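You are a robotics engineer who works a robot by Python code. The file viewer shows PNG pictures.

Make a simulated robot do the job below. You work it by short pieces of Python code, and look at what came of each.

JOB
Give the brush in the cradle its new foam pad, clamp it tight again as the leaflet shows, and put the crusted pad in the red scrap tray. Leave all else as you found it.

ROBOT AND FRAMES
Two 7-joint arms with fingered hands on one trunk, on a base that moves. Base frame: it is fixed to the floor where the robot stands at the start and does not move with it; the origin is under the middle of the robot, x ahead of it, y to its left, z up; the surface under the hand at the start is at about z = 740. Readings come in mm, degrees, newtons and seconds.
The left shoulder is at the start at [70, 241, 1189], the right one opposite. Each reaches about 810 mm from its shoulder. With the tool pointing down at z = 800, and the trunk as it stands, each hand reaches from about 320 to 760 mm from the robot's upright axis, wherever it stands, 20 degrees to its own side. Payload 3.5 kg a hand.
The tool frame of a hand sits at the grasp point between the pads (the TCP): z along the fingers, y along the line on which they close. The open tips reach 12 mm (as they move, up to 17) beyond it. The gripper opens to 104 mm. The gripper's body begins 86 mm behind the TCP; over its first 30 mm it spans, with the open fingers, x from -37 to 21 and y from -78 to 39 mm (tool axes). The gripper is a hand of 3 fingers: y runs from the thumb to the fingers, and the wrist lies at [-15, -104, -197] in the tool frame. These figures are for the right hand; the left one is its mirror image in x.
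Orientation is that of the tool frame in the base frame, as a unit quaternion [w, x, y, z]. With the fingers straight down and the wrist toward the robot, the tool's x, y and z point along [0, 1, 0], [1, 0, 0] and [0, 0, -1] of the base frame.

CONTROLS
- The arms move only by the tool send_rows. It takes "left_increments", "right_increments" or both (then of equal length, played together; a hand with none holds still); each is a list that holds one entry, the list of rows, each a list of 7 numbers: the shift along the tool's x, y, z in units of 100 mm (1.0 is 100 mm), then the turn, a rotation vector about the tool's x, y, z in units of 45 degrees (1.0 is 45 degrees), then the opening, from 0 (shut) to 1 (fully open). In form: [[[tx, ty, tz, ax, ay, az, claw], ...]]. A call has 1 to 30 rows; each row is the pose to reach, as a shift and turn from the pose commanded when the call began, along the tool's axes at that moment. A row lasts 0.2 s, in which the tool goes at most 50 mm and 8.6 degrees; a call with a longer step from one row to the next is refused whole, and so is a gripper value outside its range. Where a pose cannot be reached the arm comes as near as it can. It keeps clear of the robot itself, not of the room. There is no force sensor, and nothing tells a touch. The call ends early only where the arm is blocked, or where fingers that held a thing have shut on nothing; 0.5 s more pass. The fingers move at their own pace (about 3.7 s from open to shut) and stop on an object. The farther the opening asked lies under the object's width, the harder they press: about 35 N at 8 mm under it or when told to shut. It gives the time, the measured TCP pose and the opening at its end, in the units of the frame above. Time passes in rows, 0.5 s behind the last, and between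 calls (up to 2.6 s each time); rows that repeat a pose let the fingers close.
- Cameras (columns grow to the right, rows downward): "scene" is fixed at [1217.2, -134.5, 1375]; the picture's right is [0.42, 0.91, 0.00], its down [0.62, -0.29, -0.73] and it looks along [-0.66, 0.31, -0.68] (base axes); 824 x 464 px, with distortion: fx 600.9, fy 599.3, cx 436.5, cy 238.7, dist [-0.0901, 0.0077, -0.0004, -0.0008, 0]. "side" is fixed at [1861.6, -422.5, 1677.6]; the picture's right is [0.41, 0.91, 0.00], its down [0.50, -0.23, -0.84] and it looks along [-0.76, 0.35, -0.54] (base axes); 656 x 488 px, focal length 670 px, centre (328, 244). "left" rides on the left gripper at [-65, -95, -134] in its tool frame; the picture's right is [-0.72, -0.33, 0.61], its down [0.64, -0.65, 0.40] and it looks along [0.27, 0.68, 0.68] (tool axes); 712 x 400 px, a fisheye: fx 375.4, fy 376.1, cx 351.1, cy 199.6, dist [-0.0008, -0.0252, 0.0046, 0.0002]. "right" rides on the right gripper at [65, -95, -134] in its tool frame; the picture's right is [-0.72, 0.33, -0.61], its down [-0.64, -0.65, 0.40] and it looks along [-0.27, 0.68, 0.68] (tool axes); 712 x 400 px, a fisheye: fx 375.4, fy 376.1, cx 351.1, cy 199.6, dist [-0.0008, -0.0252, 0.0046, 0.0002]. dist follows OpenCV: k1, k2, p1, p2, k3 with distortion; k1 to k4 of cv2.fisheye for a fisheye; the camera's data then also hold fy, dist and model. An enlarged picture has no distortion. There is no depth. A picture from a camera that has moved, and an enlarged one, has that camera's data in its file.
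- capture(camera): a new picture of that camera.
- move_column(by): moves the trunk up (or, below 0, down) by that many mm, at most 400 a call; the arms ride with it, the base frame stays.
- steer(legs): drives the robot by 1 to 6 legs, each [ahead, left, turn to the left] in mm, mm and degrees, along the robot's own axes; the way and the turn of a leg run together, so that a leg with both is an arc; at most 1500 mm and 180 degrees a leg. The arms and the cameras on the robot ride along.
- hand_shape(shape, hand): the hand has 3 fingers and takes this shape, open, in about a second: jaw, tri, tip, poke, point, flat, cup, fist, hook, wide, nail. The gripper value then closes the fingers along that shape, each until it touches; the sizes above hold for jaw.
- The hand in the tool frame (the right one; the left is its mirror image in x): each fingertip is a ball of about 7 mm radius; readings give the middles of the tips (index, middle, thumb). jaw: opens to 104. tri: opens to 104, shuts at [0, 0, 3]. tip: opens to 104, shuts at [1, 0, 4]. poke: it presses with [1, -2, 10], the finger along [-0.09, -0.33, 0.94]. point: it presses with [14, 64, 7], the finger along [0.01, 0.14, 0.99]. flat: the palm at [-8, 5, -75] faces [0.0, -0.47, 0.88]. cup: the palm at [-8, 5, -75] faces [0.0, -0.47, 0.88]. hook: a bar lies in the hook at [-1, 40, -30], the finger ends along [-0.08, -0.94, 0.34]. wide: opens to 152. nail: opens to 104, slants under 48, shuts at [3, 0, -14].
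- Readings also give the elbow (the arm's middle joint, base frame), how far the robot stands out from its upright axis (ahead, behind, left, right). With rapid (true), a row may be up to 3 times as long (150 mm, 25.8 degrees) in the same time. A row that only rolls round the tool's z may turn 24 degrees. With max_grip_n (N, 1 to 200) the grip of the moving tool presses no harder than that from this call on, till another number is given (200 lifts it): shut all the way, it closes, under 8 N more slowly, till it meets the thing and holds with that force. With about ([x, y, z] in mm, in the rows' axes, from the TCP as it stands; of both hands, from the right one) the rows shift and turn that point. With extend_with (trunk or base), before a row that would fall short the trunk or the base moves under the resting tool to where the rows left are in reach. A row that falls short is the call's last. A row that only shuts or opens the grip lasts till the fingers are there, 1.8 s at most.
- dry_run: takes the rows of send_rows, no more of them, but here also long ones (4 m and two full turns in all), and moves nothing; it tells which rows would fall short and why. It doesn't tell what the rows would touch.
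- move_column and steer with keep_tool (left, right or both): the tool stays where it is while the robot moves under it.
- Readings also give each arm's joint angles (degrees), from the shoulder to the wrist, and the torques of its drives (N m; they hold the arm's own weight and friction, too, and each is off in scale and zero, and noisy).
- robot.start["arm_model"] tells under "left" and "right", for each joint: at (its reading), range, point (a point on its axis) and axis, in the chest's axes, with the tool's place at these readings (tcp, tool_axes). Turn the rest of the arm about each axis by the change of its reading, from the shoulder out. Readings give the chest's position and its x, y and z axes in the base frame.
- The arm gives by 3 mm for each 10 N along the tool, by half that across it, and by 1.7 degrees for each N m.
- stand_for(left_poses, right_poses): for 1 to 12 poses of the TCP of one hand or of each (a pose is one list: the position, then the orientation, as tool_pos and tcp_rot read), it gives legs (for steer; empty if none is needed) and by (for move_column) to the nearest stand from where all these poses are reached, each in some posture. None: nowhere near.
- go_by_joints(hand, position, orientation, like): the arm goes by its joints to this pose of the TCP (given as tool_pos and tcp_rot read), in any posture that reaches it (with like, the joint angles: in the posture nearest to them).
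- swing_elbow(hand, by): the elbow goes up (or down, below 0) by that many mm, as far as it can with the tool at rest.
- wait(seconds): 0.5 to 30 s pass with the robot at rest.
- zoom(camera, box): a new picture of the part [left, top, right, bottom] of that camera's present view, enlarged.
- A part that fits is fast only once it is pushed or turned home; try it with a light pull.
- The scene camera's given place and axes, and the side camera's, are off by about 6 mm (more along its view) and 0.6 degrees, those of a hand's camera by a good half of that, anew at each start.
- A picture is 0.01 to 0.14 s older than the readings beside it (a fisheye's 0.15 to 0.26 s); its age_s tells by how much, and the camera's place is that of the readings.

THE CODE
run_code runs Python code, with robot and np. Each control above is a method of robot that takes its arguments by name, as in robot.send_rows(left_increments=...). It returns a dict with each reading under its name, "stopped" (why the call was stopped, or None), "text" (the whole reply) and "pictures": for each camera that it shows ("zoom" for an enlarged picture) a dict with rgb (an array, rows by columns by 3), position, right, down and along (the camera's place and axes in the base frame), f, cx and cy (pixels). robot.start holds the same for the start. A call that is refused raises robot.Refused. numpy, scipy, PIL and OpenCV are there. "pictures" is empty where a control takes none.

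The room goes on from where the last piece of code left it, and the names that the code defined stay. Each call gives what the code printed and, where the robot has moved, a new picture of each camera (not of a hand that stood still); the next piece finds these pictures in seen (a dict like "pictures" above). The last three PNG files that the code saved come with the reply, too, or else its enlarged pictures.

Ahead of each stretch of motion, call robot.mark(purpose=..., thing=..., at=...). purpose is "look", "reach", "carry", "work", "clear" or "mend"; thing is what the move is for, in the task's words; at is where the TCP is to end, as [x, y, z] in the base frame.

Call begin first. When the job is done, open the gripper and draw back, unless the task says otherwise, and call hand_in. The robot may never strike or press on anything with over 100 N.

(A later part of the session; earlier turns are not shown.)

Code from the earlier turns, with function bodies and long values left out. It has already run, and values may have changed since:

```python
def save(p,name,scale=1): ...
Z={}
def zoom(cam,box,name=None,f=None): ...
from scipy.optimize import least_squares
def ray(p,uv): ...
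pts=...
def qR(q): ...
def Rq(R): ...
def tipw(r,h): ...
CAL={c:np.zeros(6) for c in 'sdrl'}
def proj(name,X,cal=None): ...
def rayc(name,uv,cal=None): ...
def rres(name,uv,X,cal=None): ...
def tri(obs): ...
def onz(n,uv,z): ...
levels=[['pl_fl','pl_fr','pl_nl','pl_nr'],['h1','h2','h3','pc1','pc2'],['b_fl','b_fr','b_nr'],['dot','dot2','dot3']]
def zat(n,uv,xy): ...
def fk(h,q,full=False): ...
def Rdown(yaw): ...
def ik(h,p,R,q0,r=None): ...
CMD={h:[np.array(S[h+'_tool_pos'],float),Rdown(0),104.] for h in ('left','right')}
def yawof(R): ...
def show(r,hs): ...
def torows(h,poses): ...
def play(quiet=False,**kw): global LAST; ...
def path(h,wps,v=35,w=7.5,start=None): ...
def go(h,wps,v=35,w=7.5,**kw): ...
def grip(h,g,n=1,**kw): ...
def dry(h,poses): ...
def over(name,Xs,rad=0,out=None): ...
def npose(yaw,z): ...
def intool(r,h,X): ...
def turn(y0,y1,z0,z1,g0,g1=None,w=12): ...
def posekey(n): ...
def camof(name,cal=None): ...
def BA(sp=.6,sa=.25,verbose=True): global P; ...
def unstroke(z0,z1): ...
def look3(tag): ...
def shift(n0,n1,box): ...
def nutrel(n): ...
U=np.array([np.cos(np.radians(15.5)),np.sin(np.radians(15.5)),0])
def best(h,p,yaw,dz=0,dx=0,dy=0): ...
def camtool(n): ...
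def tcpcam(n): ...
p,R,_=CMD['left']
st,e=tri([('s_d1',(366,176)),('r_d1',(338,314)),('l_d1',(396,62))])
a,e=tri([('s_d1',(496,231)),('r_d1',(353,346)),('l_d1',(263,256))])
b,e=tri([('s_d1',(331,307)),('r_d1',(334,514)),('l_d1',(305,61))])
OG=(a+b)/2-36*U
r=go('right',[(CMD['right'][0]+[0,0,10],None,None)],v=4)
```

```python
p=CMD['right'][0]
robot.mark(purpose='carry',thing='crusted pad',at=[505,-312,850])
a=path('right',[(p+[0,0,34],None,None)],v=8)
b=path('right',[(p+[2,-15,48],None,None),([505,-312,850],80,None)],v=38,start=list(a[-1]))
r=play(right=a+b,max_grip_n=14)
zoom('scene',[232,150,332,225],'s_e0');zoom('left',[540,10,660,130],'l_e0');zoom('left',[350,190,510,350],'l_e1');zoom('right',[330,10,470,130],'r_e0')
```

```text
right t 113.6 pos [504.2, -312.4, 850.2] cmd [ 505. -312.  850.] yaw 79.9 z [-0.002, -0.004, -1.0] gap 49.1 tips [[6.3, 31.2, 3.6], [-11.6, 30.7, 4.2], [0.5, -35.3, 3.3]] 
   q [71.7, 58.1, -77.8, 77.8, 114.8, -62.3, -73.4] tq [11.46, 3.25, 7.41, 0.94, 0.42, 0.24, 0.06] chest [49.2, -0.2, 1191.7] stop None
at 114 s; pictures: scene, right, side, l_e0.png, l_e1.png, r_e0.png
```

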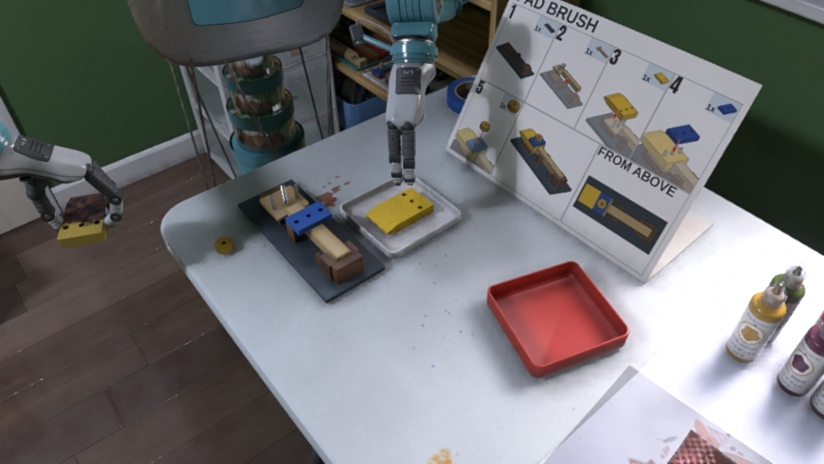

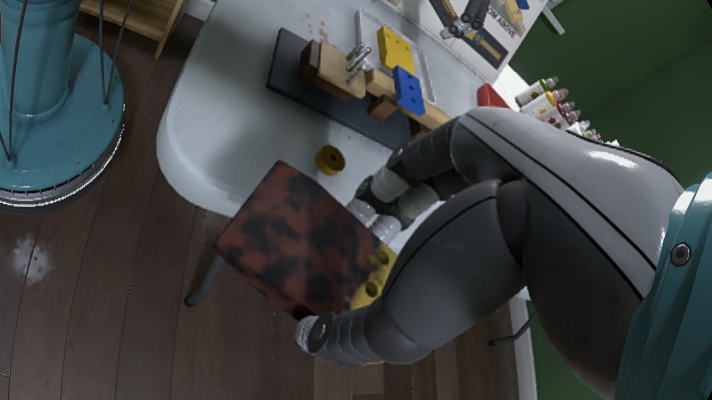

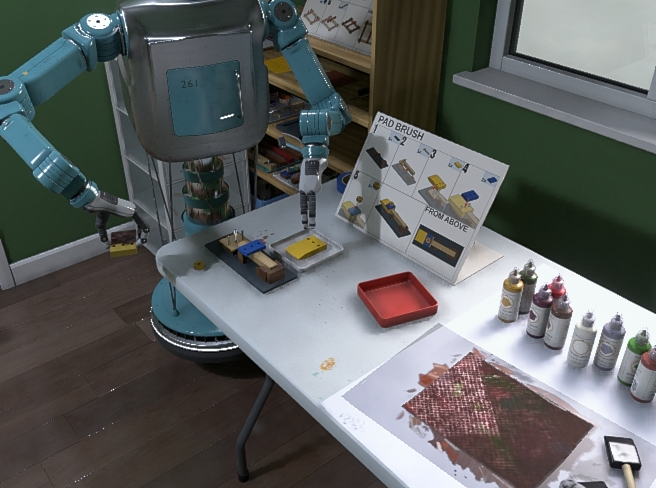

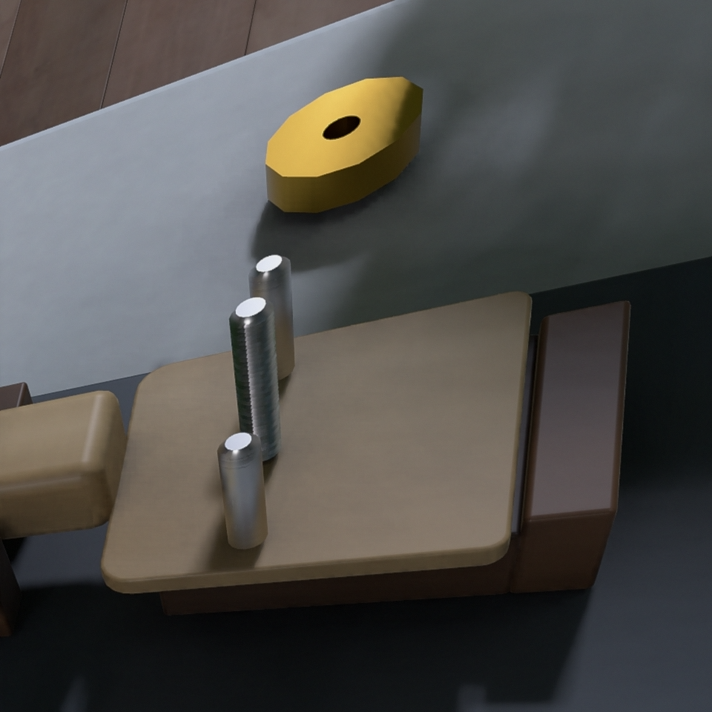

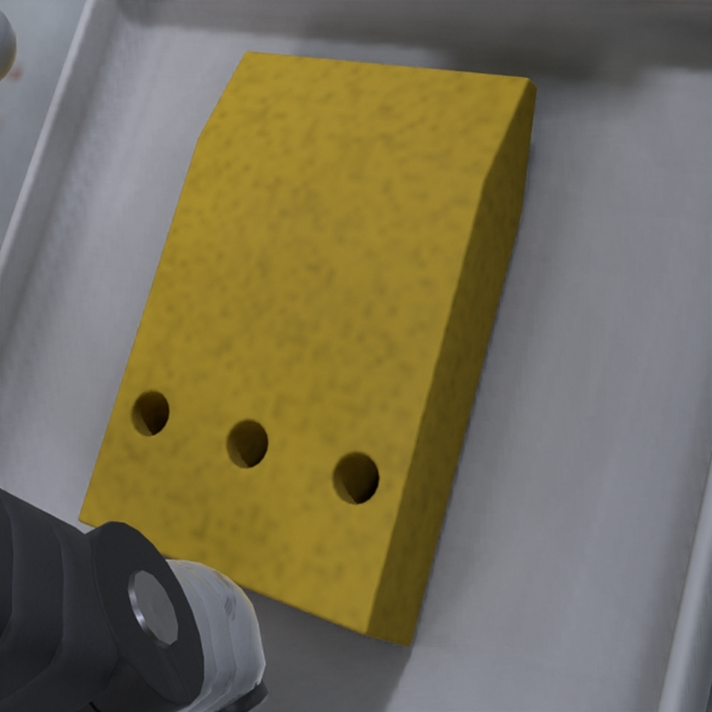

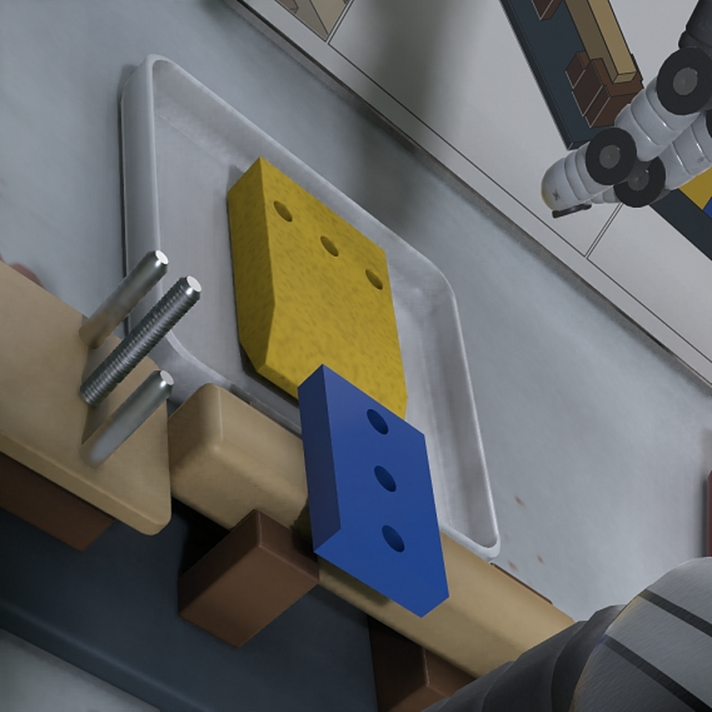

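```python
save(Z['s_e0'],'a.png')
zoom('right',[260,20,400,190],'r_e1')
pts['h1']+=[('l_e1',(356,477.5)),('r_e0',(283,211))];pts['h2']+=[('l_e1',(247.5,443.5)),('r_e0',(329,245))];pts['h3']+=[('l_e1',(150.5,413)),('r_e0',(374,278.5))]
pts['nut_t']+=[('l_e0',(341.5,127.5))]
pts['e_st']=[('s_d1',(366,176)),('r_d1',(338,314)),('l_e0',(251,307.5)),('r_e0',(194,285))]
pts['e_pL']=[('s_d1',(432,175)),('r_d1',(315,285.5)),('l_e0',(238,441.5)),('r_e0',(161.5,258))]
pts['e_pR']=[('s_d1',(311,230)),('r_d1',(297,404.5)),('l_e0',(269,263.5)),('r_e0',(166.5,378.5))]
pts['e_h1']=[('s_d1',(561,305.5)),('l_d1',(33,240)),('r_e0',(377.5,421.5))]
pts['e_h2']=[('s_d1',(500,335.5)),('l_d1',(51,176)),('r_e0',(385,478.5))]
pts['e_h3']=[('s_d1',(438.5,365.5)),('l_d1',(69,115.5)),('r_e0',(393.5,538.5))]
levels+=[['e_pL','e_pR'],['e_h1','e_h2','e_h3']]
BA()
```

```text
s [-3.43  2.92  3.43 -1.07  0.6  -0.43]
d [ 3.52 -4.95 -2.41 -0.2  -0.04 -0.37]
r [-1.23  1.28  1.89 -0.02 -0.25  0.23]
l [ 1.11  2.08 -8.91 -0.27 -0.04  0.21]
('l', 295.3) [-0.52 -0.12  0.69 -0.01  0.17 -0.07]
('l', 407.1) [ 0.63  0.06  0.01  0.16 -0.06  0.08]
('l', 433.2) [ 0.   -0.22  0.11 -0.06 -0.    0.  ]
('l', 433.2) [ 0.   -0.35 -0.8   0.1  -0.22 -0.01]
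('r', 370.1) [-0.03 -0.23  0.02 -0.04  0.05  0.3 ]
('r', 423.4) [-0.07  0.88  1.02  0.34  0.04  0.55]
('r', 453.7) [ 0.11  0.11 -0.22 -0.22  0.19  0.14]
('r', 453.8) [-0.44 -0.12 -0.28 -0.12  0.04  0.26]
('r', 474.3) [-0.47 -0.55 -0.07 -0.09  0.15 -0.04]
('r', 517.8) [ 0.37 -0.91 -0.56 -0.06  0.14 -1.27]
nut [494.79 -48.46 811.77] [0.15 0.08 0.19 0.16 0.05]
pl_fl [504.6  -16.69 797.4 ] [0.14 0.1  0.49 0.06 0.23]
pl_fr [519.66 -70.64 797.45] [0.16 0.17 0.22 0.14]
pl_nl [469.86 -26.2  797.25] [0.14 0.3  0.24 0.15]
pl_nr [484.92 -80.23 797.59] [0.09 0.08 0.24 0.11 0.17]
tip_l [419.46 -39.98 781.21] [0.45 0.35 0.63 0.33]
tip_r [435.14 -93.98 782.19] [0.18 0.38 0.26 0.22]
h1 [535.59 129.17 759.68] [0.12 0.04 0.04 0.16 0.13 0.16]
h2 [554.75 134.69 759.66] [0.02 0.07 0.08 0.02 0.1  0.09]
h3 [574.01 140.22 759.6 ] [0.12 0.13 0.13 0.15 0.16 0.06 0.15]
pc1 [522.2  147.02 759.49] [0.33 0.25 0.07 0.24]
pc2 [575.6  162.47 759.4 ] [0.23 0.42 0.36 0.29 0.26]
pt1 [547.76  59.79 752.99] [0.13 0.25 0.19 0.12]
pt2 [601.01  75.02 753.06] [0.47 0.16 0.42 0.28 0.37]
b_fl [658.94  48.28 748.41] [0.15 0.34 0.42 0.25]
b_fr [685.9  -46.08 748.62] [0.09 0.33 0.26]
b_nr [ 436.44 -116.27  748.29] [0.44 0.47 0.21 0.51 0.24 1.17]
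dot [537.72 -97.95 739.77] [0.21 0.29 0.35 0.16 0.46 0.52]
dot2 [425.1   53.36 740.24] [0.22 0.01 0.08 0.17]
dot3 [447.72  63.22 740.12] [0.26 0.14 0.07 0.35 0.13]
stud [495.7  -48.56 810.07] [0.24 0.15 0.16 0.19]
q_nr [486.26 -80.97 797.87] [0.27 0.11 0.16 0.31]
q_fr [520.84 -71.29 797.77] [0.44 0.15 0.05 0.44]
q_nl [471.11 -27.17 797.69] [0.03 0.23 0.21 0.32]
pinL [490.32 -29.53 799.86] [0.1  0.29 0.06 0.25]
pinR [501.23 -68.24 799.87] [0.08 0.12 0.27 0.25]
nut_t [ 521.94 -152.61  753.61] [0.26 0.15 0.25 0.16]
e_st [495.11 -47.5  809.74] [0.08 0.13 0.03 0.07]
e_pL [489.76 -28.1  799.68] [0.19 0.15 0.2  0.18]
e_pR [500.39 -66.86 799.69] [0.06 0.07 0.17 0.22]
e_h1 [558.76  -9.51 796.64] [0.13 0.12 0.13]
e_h2 [564.13 -29.04 796.68] [0.11 0.07 0.12]
e_h3 [569.44 -48.36 796.7 ] [0.25 0.07 0.23]
[1.08 0.87 1.14 0.9  1.04 1.1  0.93 1.35 1.3  0.78 0.65]
at 114 s; pictures: a.png, r_e1.png
```

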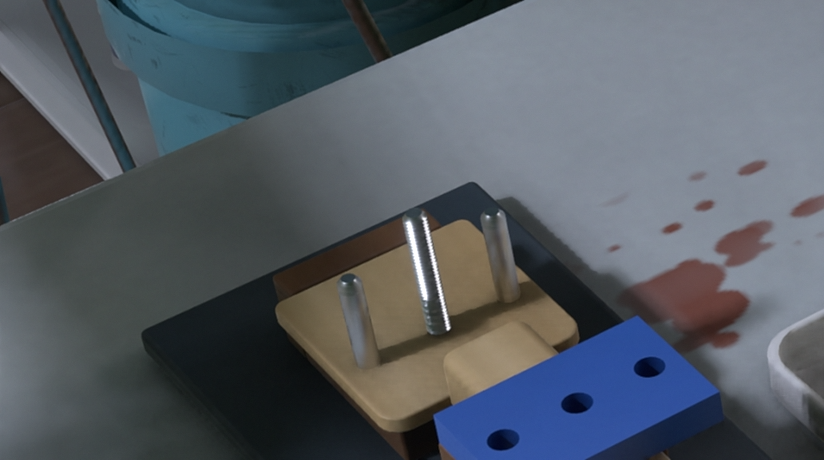

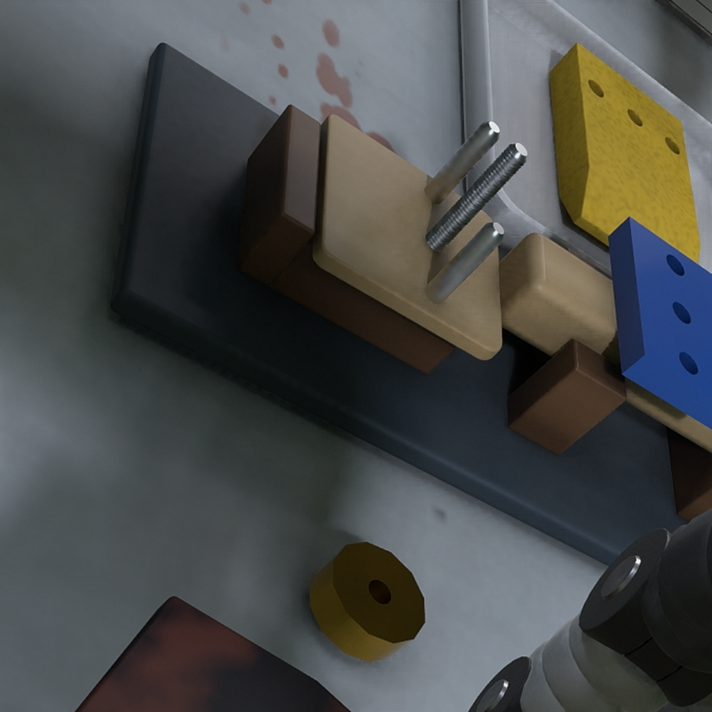

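```python
NP=np.array([558.6,124.0,0])
robot.mark(purpose='reach',thing='new foam pad',at=(NP+[0,0,757]).tolist())
r=go('left',[(NP+[-1,0,795],14,72),(NP+[0,0,775],16.1,70),(NP+[0,0,757],16.1,70)],v=18)
zoom('scene',[345,160,465,250],'s_e2');zoom('left',[290,150,510,370],'l_e2');print(tipw(r,'left'))
```

```text
left t 116.1 pos [561.3, 120.9, 769.3] cmd [558.6 124.  757. ] yaw 16.3 z [-0.014, -0.012, -1.0] gap 69.8 tips [[-6.5, 41.8, 4.0], [10.5, 42.5, 3.9], [2.9, -44.1, 2.9]] 
   q [37.2, 9.9, -40.0, 84.7, -3.2, -79.9, 54.9] tq [0.69, -0.23, -1.1, -1.65, 1.05, -0.74, -0.06] chest [48.1, -0.2, 1192.5] stop None
[[603.18 126.38 764.65]
 [599.06 142.89 764.61]
 [518.13 111.24 767.12]]
at 116 s; pictures: scene, left, side, s_e2.png, l_e2.png
```

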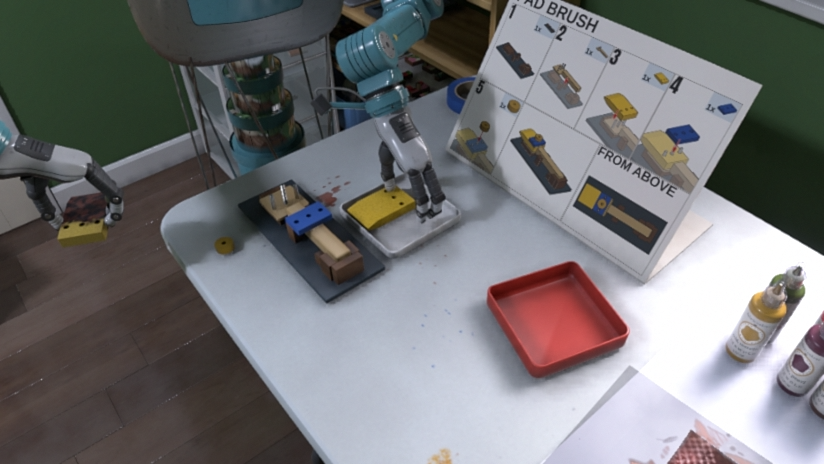

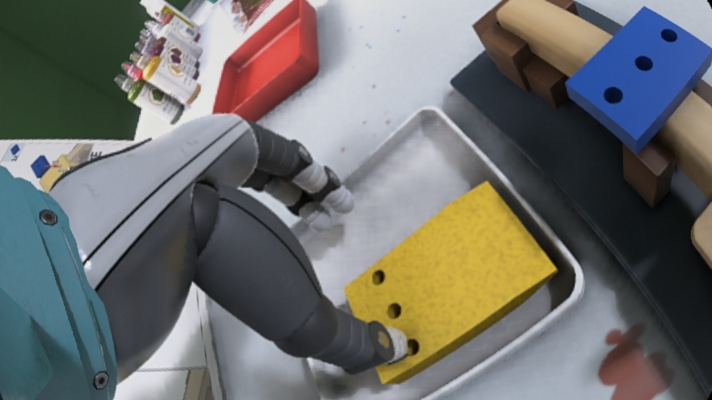

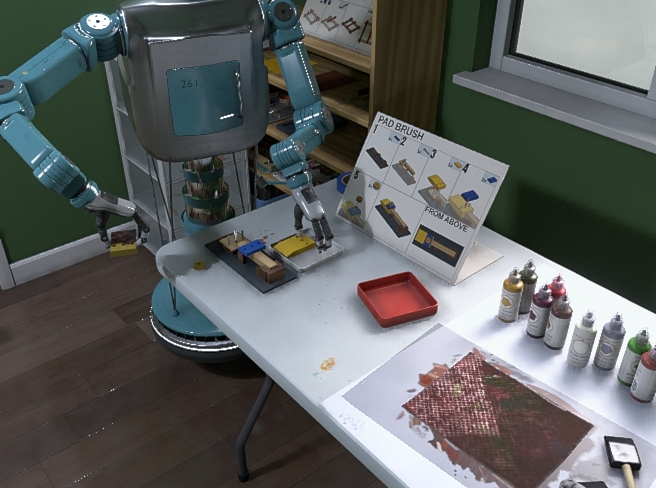

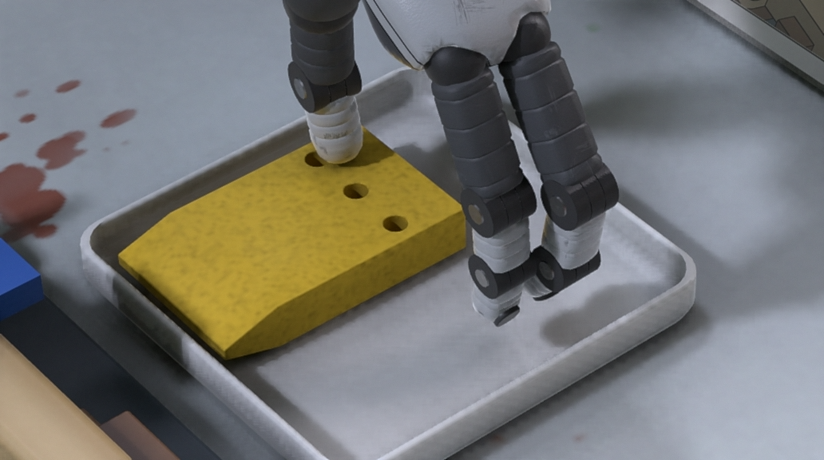

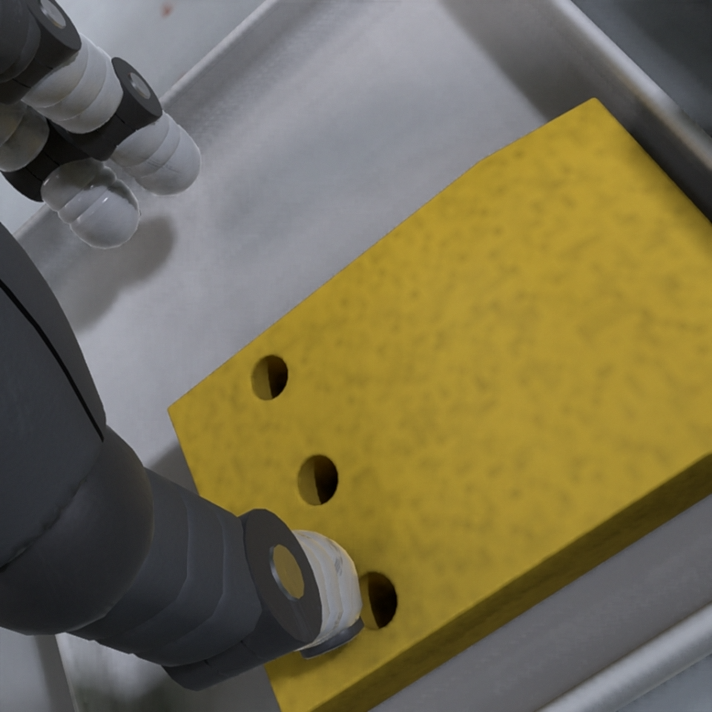

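```python
h2,e=tri([('s_e2',(356,191)),('l_e2',(318,480))]);print(h2,e)
h3,e=tri([('s_e2',(395,224)),('l_e2',(270,377))]);print(h3,e)
yw=np.degrees(np.arctan2(*(h3-h2)[1::-1]));print(yw)
R=Rdown(yw);NP=h2-11*R[:,0]+1*R[:,1];NP[2]=0;print(NP)
robot.mark(purpose='mend',thing='new foam pad',at=(NP+[0,0,790]).tolist())
p=CMD['left'][0]
r=go('left',[(p+[1,-1,24],None,74),(NP+[0,0,790],yw,74)],v=14)
zoom('scene',[335,168,470,260],'s_e3');zoom('left',[290,150,530,390],'l_e3');zoom('right',[330,10,470,130],'r_e3')
```

```text
[535.1  112.61 759.99] [0.43 0.43]
[554.41 117.75 760.08] [0.55 0.55]
14.909056777721704
[538.9  102.24   0.  ]
left t 117.7 pos [537.8, 102.5, 790.1] cmd [538.9  102.24 790.  ] yaw 15.1 z [0.001, 0.002, -1.0] gap 75.8 tips [[-5.7, 44.4, 4.3], [11.7, 44.2, 5.1], [-0.5, -44.9, 2.8]] 
   q [35.2, 9.2, -41.6, 92.6, -5.8, -86.0, 55.3] tq [9.99, -1.92, 2.14, 4.41, -0.42, 0.3, 0.17] chest [50.0, 0.1, 1191.4] stop None
at 118 s; pictures: scene, left, side, s_e3.png, l_e3.png, r_e3.png
```

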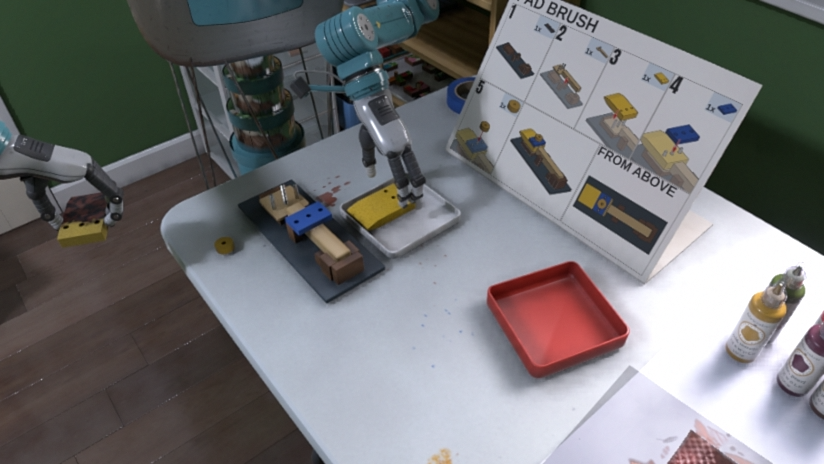

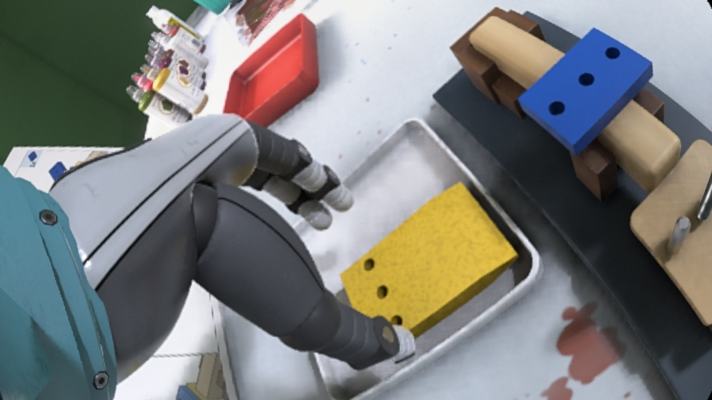

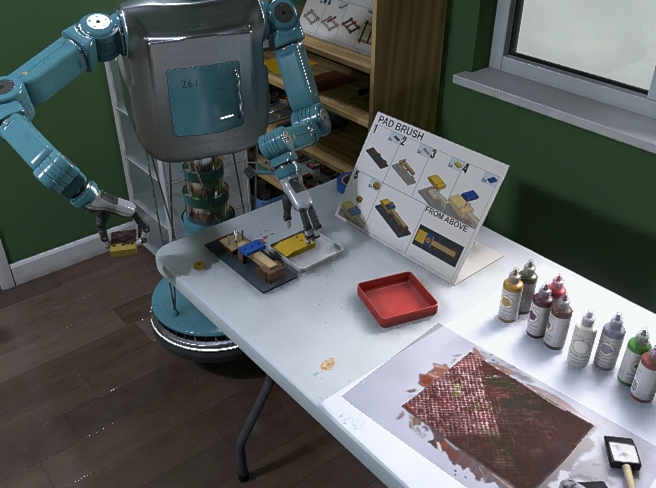

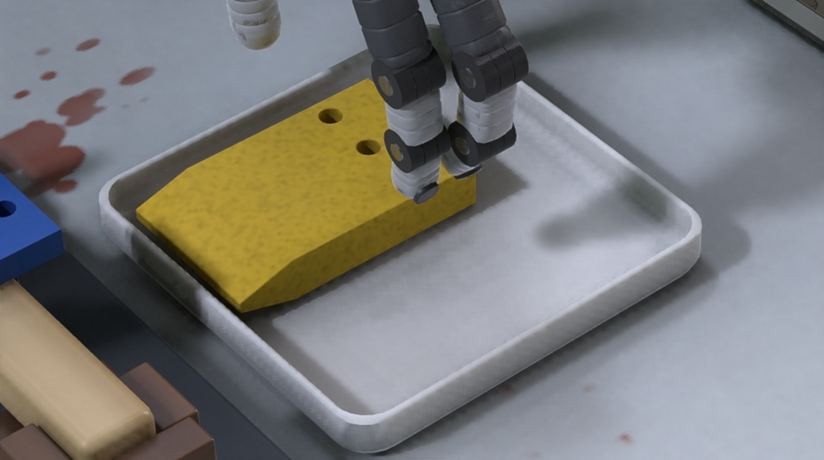

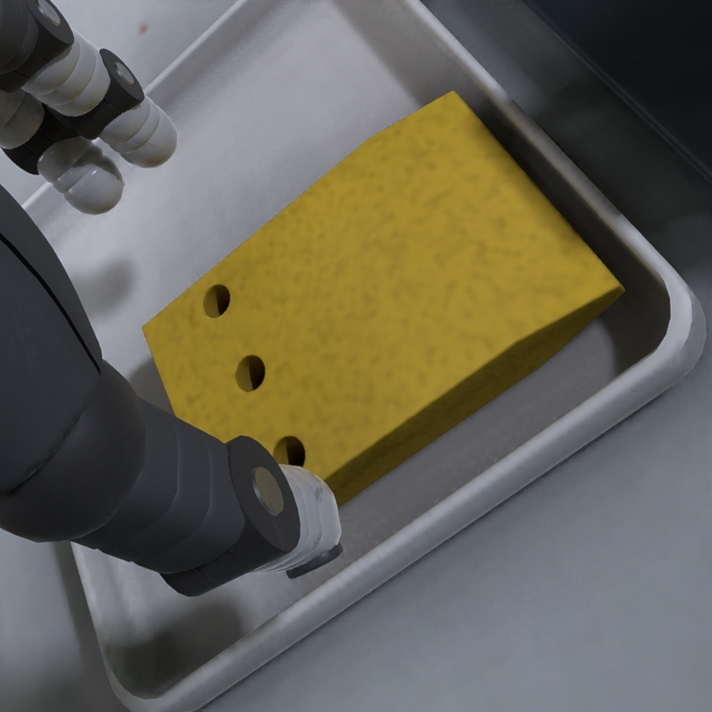

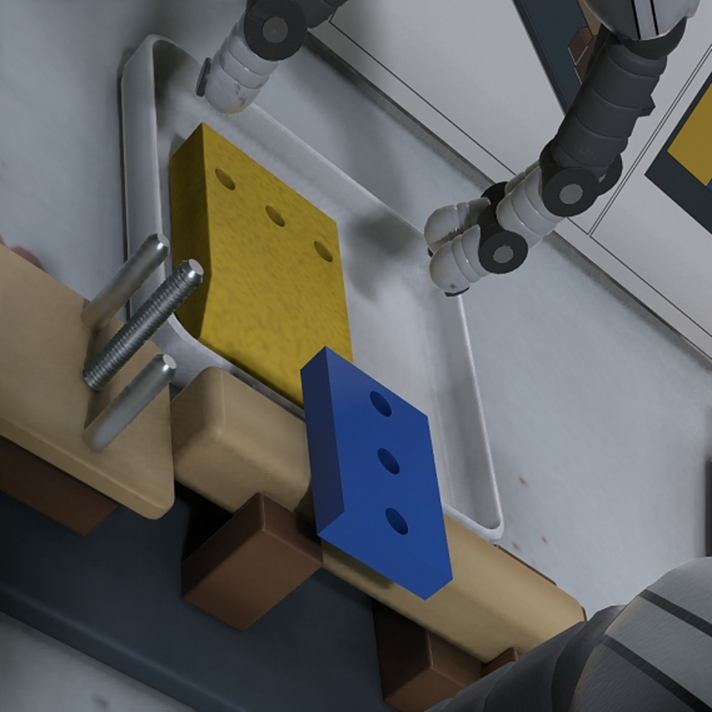

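```python
h1,e=tri([('s_e3',(330,116)),('l_e3',(289.5,455)),('r_e3',(225,179))]);print(h1,e)
h2,e=tri([('s_e3',(369,147)),('l_e3',(250,373)),('r_e3',(275,215.5))]);print(h2,e)
h3=onz('l_e3',(216.5,301),759.8);print(h3,onz('l_e3',(250,373),759.8))
a=onz('l_e3',(330,482),759.8);b=onz('l_e3',(530,335),759.8);print('edge yaw',np.degrees(np.arctan2(*(a-b)[1::-1]))-90)
for uv,z in [((400,431),759.8),((400,537),756),((300,603),756),((410,562),756)]: print(Rdown(15).T@(onz('l_e3',uv,z)-NP))
print('rim',tri([('s_e3',(103,196)),('l_e3',(688,300))]),tri([('s_pad',(430,27)),('r_pad',(135,403)),('d_pad',(345,73))]))
```

```text
[514.91 105.84 761.  ] [1.54 2.85 2.8 ]
[534.2  111.51 760.78] [1.37 2.89 2.85]
[551.13 114.88 759.8 ] [531.97 109.74 759.8 ]
edge yaw 15.953991526568373
[ -13.7   -33.54 -759.8 ]
[  -2.58  -47.76 -756.  ]
[  21.41  -47.62 -756.  ]
[  -2.06  -52.2  -756.  ]
rim (array([516.82,  27.97, 753.99]), array([1.69, 1.69])) (array([480.12, 156.5 , 755.06]), array([0.8 , 1.48, 0.68]))
at 118 s; pictures: none, as the robot has not moved
```

```python
def anchor(obs,sp=1.0,sa=.6):
    key=posekey(obs[0][0])
    def f(x):
        c=dict(CAL)
        for n,_,_ in obs: c[posekey(n)]=x
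        return np.concatenate([x/np.array([sp]*3+[sa]*3)]+[rres(n,uv,np.array(X,float),c)/.25 for n,uv,X in obs])
    s=least_squares(f,np.zeros(6))
    for n,_,_ in obs: CAL[posekey(n)]=s.x
    print('anchor',s.x,[round(float(np.linalg.norm(rres(n,uv,np.array(X,float)))),2) for n,uv,X in obs])
h1=onz('s_e3',(330,116),759.7);h2=onz('s_e3',(369,147),759.7);t1=onz('s_e3',(137,209),753);t2=onz('s_e3',(240,306),753)
print(h1,h2,t1,t2,np.degrees(np.arctan2(*(t2-t1)[1::-1])),np.degrees(np.arctan2(*(h2-(t1+t2)/2)[1::-1]))-90)
zoom('left',[500,20,680,160],'l_e4')
anchor([('l_e3',(289.5,455),h1),('l_e3',(250,373),h2),('l_e3',(451,91),t2),('l_e3',(620,287),t1)])
R=Rdown(15.7);print('tcp rel hole',R.T@(np.array(r['left_tool_pos'])-h2))
for uv,z in [((400,431),759.7),((400,537),755),((300,603),755),((410,562),755)]: print(R.T@(onz('l_e3',uv,z)-h2))
anchor([('r_e3',(225,179),h1),('r_e3',(275,215.5),h2),('r_e3',(196,267),P['e_st']),('r_e3',(168.5,361),P['e_pR']),('r_e3',(380.5,404),P['e_h1']),('r_e3',(397,521),P['e_h3'])])
print('thumb',tri([('s_e3',(256,25)),('r_e3',(229,88))]),tipw(r,'left')[2],'index',tri([('s_e3',(417,177)),('r_e3',(452,268))]),tipw(r,'left')[0])
```

```text
[515.64 106.43 759.7 ] [534.91 112.08 759.7 ] [525.84  37.67 753.  ] [580.43  51.69 753.  ] 14.403864938580663 15.12629456892192
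anchor [ 2.35  1.65  0.75  0.08 -0.31 -0.32] [0.12, 0.13, 0.27, 0.41]
tcp rel hole [-10.     0.19 -30.4 ]
[-22.52 -29.4    0.  ]
[-10.8 -43.2   4.7]
[ 13.39 -42.62   4.7 ]
[-10.21 -47.67   4.7 ]
anchor [-0.04 -0.89 -2.08 -0.18  0.13  0.03] [0.05, 0.2, 0.09, 0.2, 0.17, 0.17]
thumb (array([496.68,  90.06, 786.97]), array([0.8, 0.8])) [494.59  90.31 787.23] index (array([583.58, 108.94, 786.33]), array([0.24, 0.24])) [582.16 108.58 785.86]
at 118 s; pictures: l_e4.png
```

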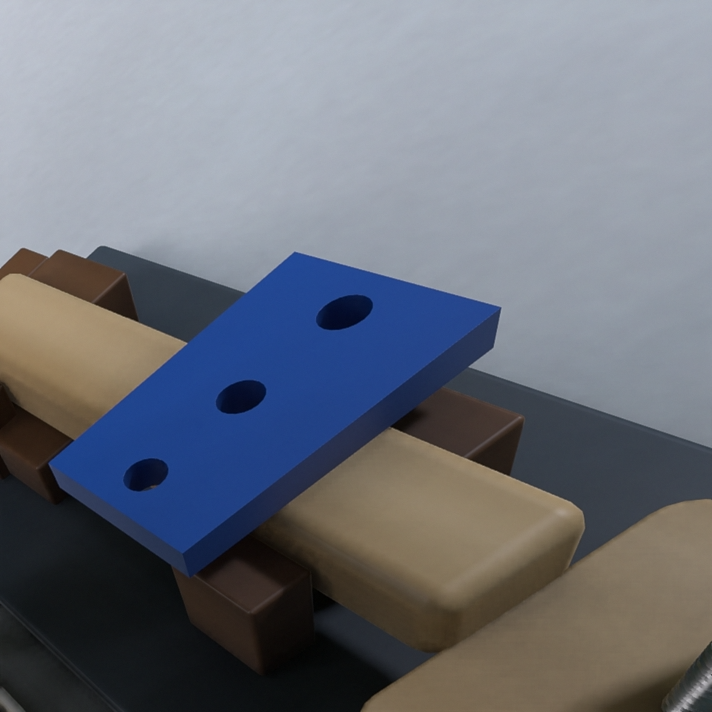

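```python
R=Rdown(15.1);NP=h2-13*R[:,0]+4.0*R[:,1];NP[2]=0;print(NP)
robot.mark(purpose='reach',thing='new foam pad',at=(NP+[0,0,758]).tolist())
r=go('left',[(NP+[0,0,772],15.1,64)],v=7)
zoom('scene',[335,160,455,250],'s_e5');zoom('left',[330,240,490,400],'l_e5');zoom('right',[340,0,440,100],'r_e5')
```

```text
[542.16 100.57   0.  ]
left t 119.2 pos [542.2, 100.8, 772.7] cmd [542.16 100.57 772.  ] yaw 15.1 z [0.002, -0.001, -1.0] gap 61.3 tips [[-6.0, 35.9, 4.2], [11.2, 38.9, 3.9], [-0.7, -36.5, 2.7]] 
   q [34.8, 8.6, -41.9, 89.0, -6.5, -82.5, 56.0] tq [10.2, -1.99, 2.15, 4.72, -0.36, 0.35, 0.12] chest [50.1, 0.2, 1191.4] stop None
at 119 s; pictures: scene, left, side, s_e5.png, l_e5.png, r_e5.png
```

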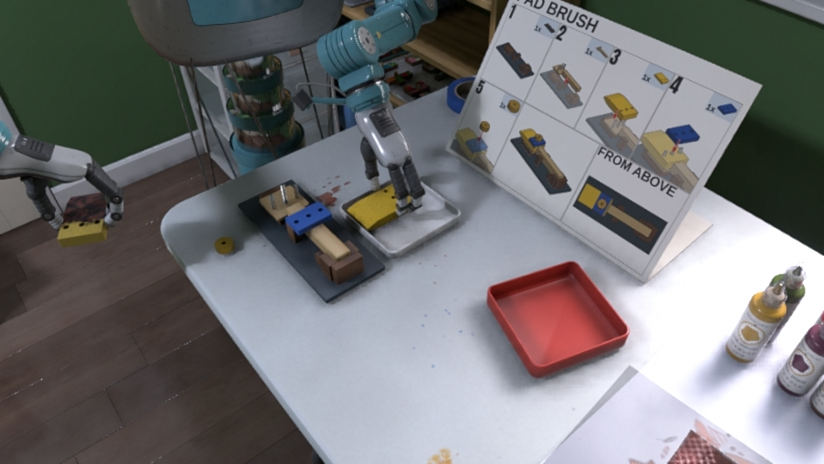

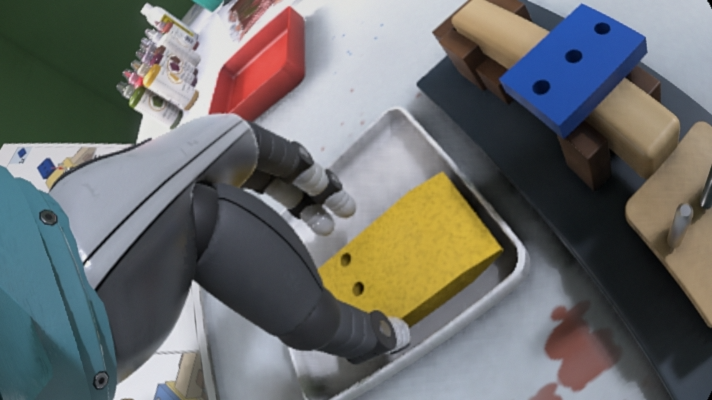

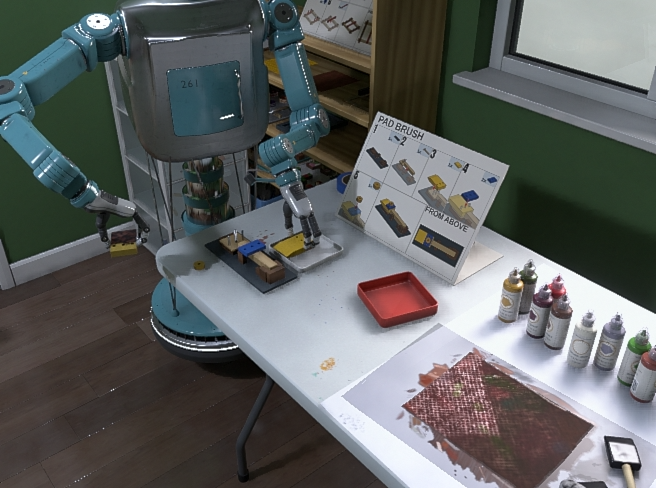

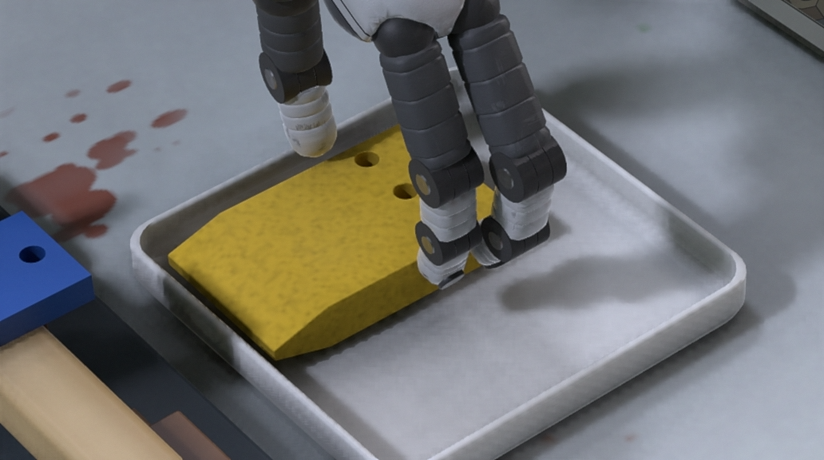

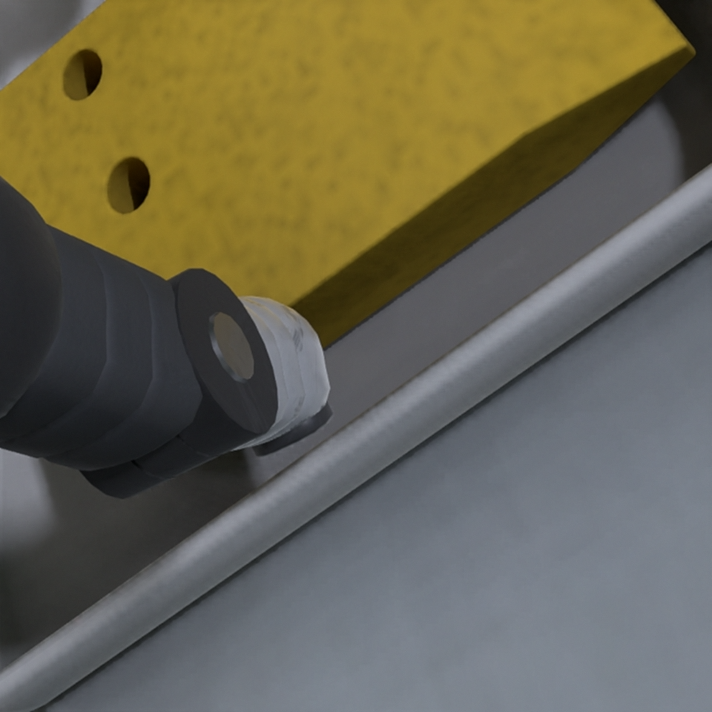

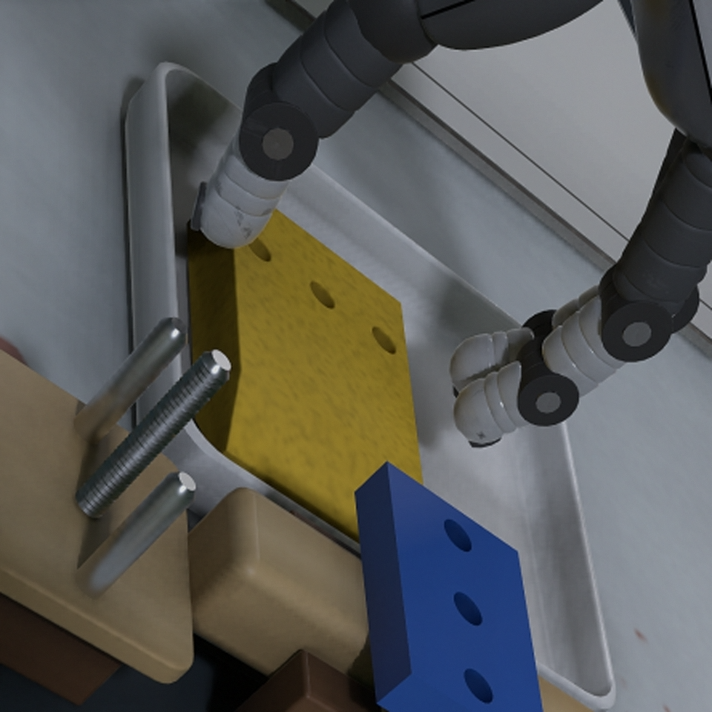

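```python
anchor([('r_e5',(322,294.5),h2),('r_e5',(220.5,361),P['e_st']),('r_e5',(187,482),P['e_pR']),('r_e5',(457.5,535.5),P['e_h1']),('r_e5',(478.5,686),P['e_h3'])])
anchor([('l_e5',(128.5,185),h2),('l_e5',(82.5,74.5),2*h2-h1),('l_e5',(689,44),t1)],sp=2)
T,e=tri([('s_e5',(312,133)),('r_e5',(229,220)),('l_e5',(268,372))]);print('thumb',R.T@(T-h2),e)
T,e=tri([('s_e5',(442,264)),('r_e5',(481,415))]);print('index',R.T@(T-h2),e)
print((tipw(r,'left')-h2)@R)
for uv,z in [((400,218),759.7),((400,390),755),((410,403),755.5),((420,422),755)]: print(R.T@(onz('l_e5',uv,z)-h2))
```

```text
anchor [-0.31 -1.01 -1.95 -0.17  0.2  -0.01] [0.2, 0.06, 0.15, 0.1, 0.1]
anchor [ 1.17  0.38  0.09  0.32 -0.19 -0.35] [0.26, 0.2, 0.1]
thumb [-10.17 -35.02  -5.94] [0.14 0.59 0.59]
index [-18.24  42.14  -8.27] [0.6 0.6]
[[-18.79  40.    -8.85]
 [ -1.59  43.    -9.13]
 [-13.5  -32.4  -10.26]]
[-31.45 -27.37   0.  ]
[-19.6  -41.89   4.7 ]
[-20.14 -43.9    4.2 ]
[-19.96 -46.06   4.7 ]
at 119 s; pictures: none, as the robot has not moved
```

```python
NP2=NP-1.2*R[:,1]
r=go('left',[(NP2+[0,0,767],15.1,64),(NP2+[0,0,758.3],15.1,64)],v=4)
zoom('scene',[335,160,455,250],'s_e6')
if r['left_tool_pos'][2]<760.8:
    p=CMD['left'][0]
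    r=play(left=[(p-1.0*R[:,1],R,42),(p-1.8*R[:,1],R,42),(p-1.8*R[:,1],R,42)],max_grip_n=13)
    zoom('scene',[335,160,455,250],'s_e7');zoom('left',[290,150,530,390],'l_e7')
```

```text
left t 120.7 pos [540.7, 99.8, 765.9] cmd [541.   100.26 758.3 ] yaw 15.1 z [-0.006, -0.008, -1.0] gap 62.7 tips [[-6.6, 38.3, 4.3], [11.4, 39.4, 4.4], [0.0, -40.9, 1.8]] 
   q [34.7, 8.3, -41.7, 87.6, -6.2, -81.2, 56.1] tq [4.37, -0.32, 0.28, 0.16, 0.25, -0.29, -0.09] chest [49.7, -0.1, 1191.4] stop None
at 121 s; pictures: scene, left, side, s_e6.png
```

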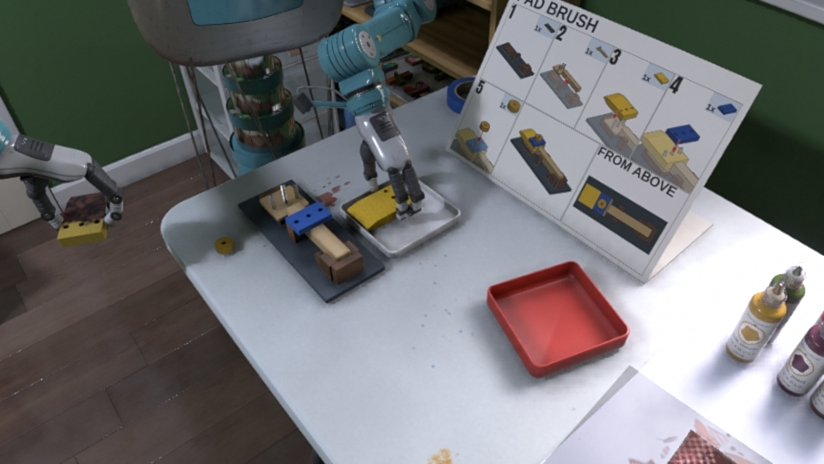

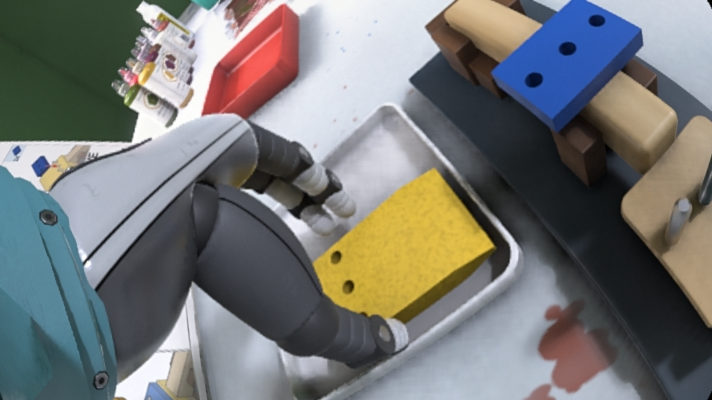

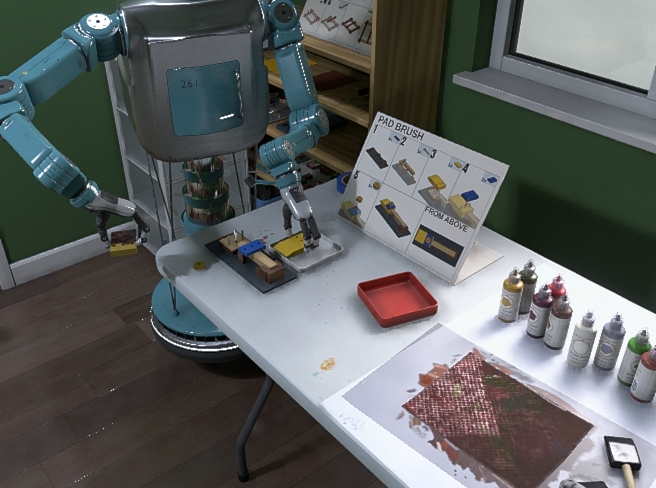

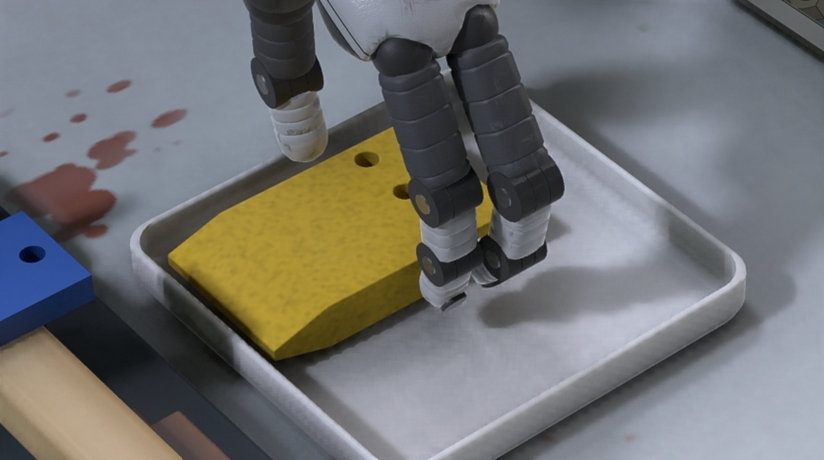

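```python
zoom('left',[330,240,490,400],'l_e6');zoom('right',[340,0,440,100],'r_e6');print((tipw(r,'left')-h2)@R)
```

```text
[[-19.98  40.66  -1.64]
 [ -1.98  41.75  -1.42]
 [-13.38 -38.52  -4.72]]
at 121 s; pictures: l_e6.png, r_e6.png
```

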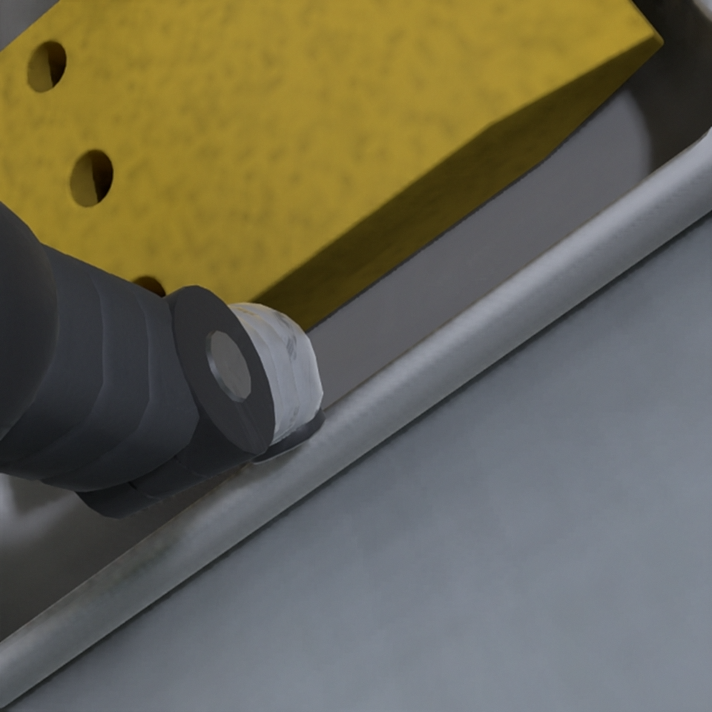

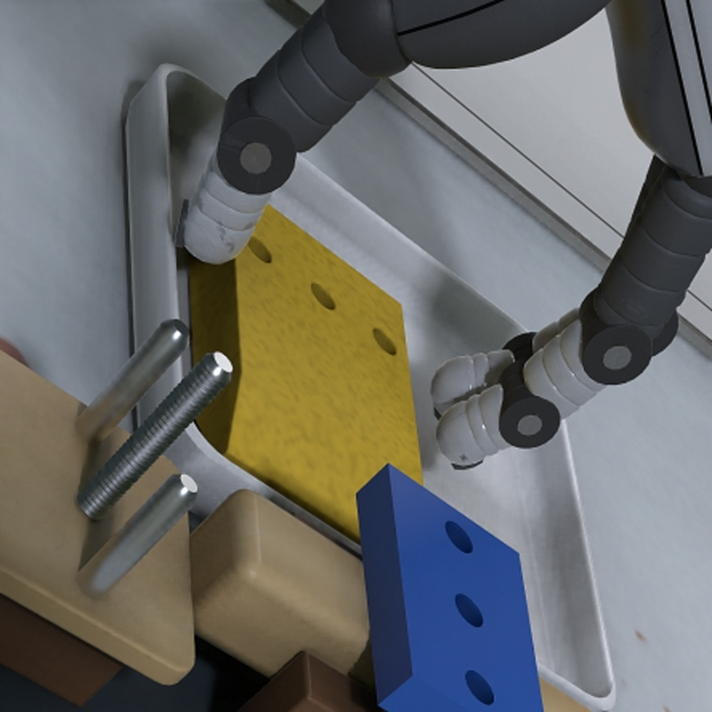

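```python
NP3=NP2+7*R[:,1]
robot.mark(purpose='mend',thing='new foam pad',at=(NP3+[0,0,758]).tolist())
r=go('left',[(NP2+[0,0,765.5],15.1,64),(NP3+[0,0,765],15.1,64),(NP3+[0,0,758],15.1,64)],v=3.5)
zoom('scene',[335,160,455,250],'s_e7');zoom('left',[290,150,530,390],'l_e7');zoom('right',[340,0,440,100],'r_e7')
```

```text
left t 122.7 pos [546.0, 101.9, 757.7] cmd [547.76 102.08 758.  ] yaw 15.1 z [0.0, 0.0, -1.0] gap 63.3 tips [[-6.6, 38.3, 4.3], [11.4, 39.4, 4.4], [0.4, -39.7, 2.5]] 
   q [35.4, 8.8, -43.0, 85.3, -6.2, -79.4, 57.4] tq [9.83, -2.19, 2.27, 4.54, -0.49, 0.41, 0.15] chest [49.8, -0.1, 1192.2] stop None
at 123 s; pictures: scene, left, side, s_e7.png, l_e7.png, r_e7.png
```

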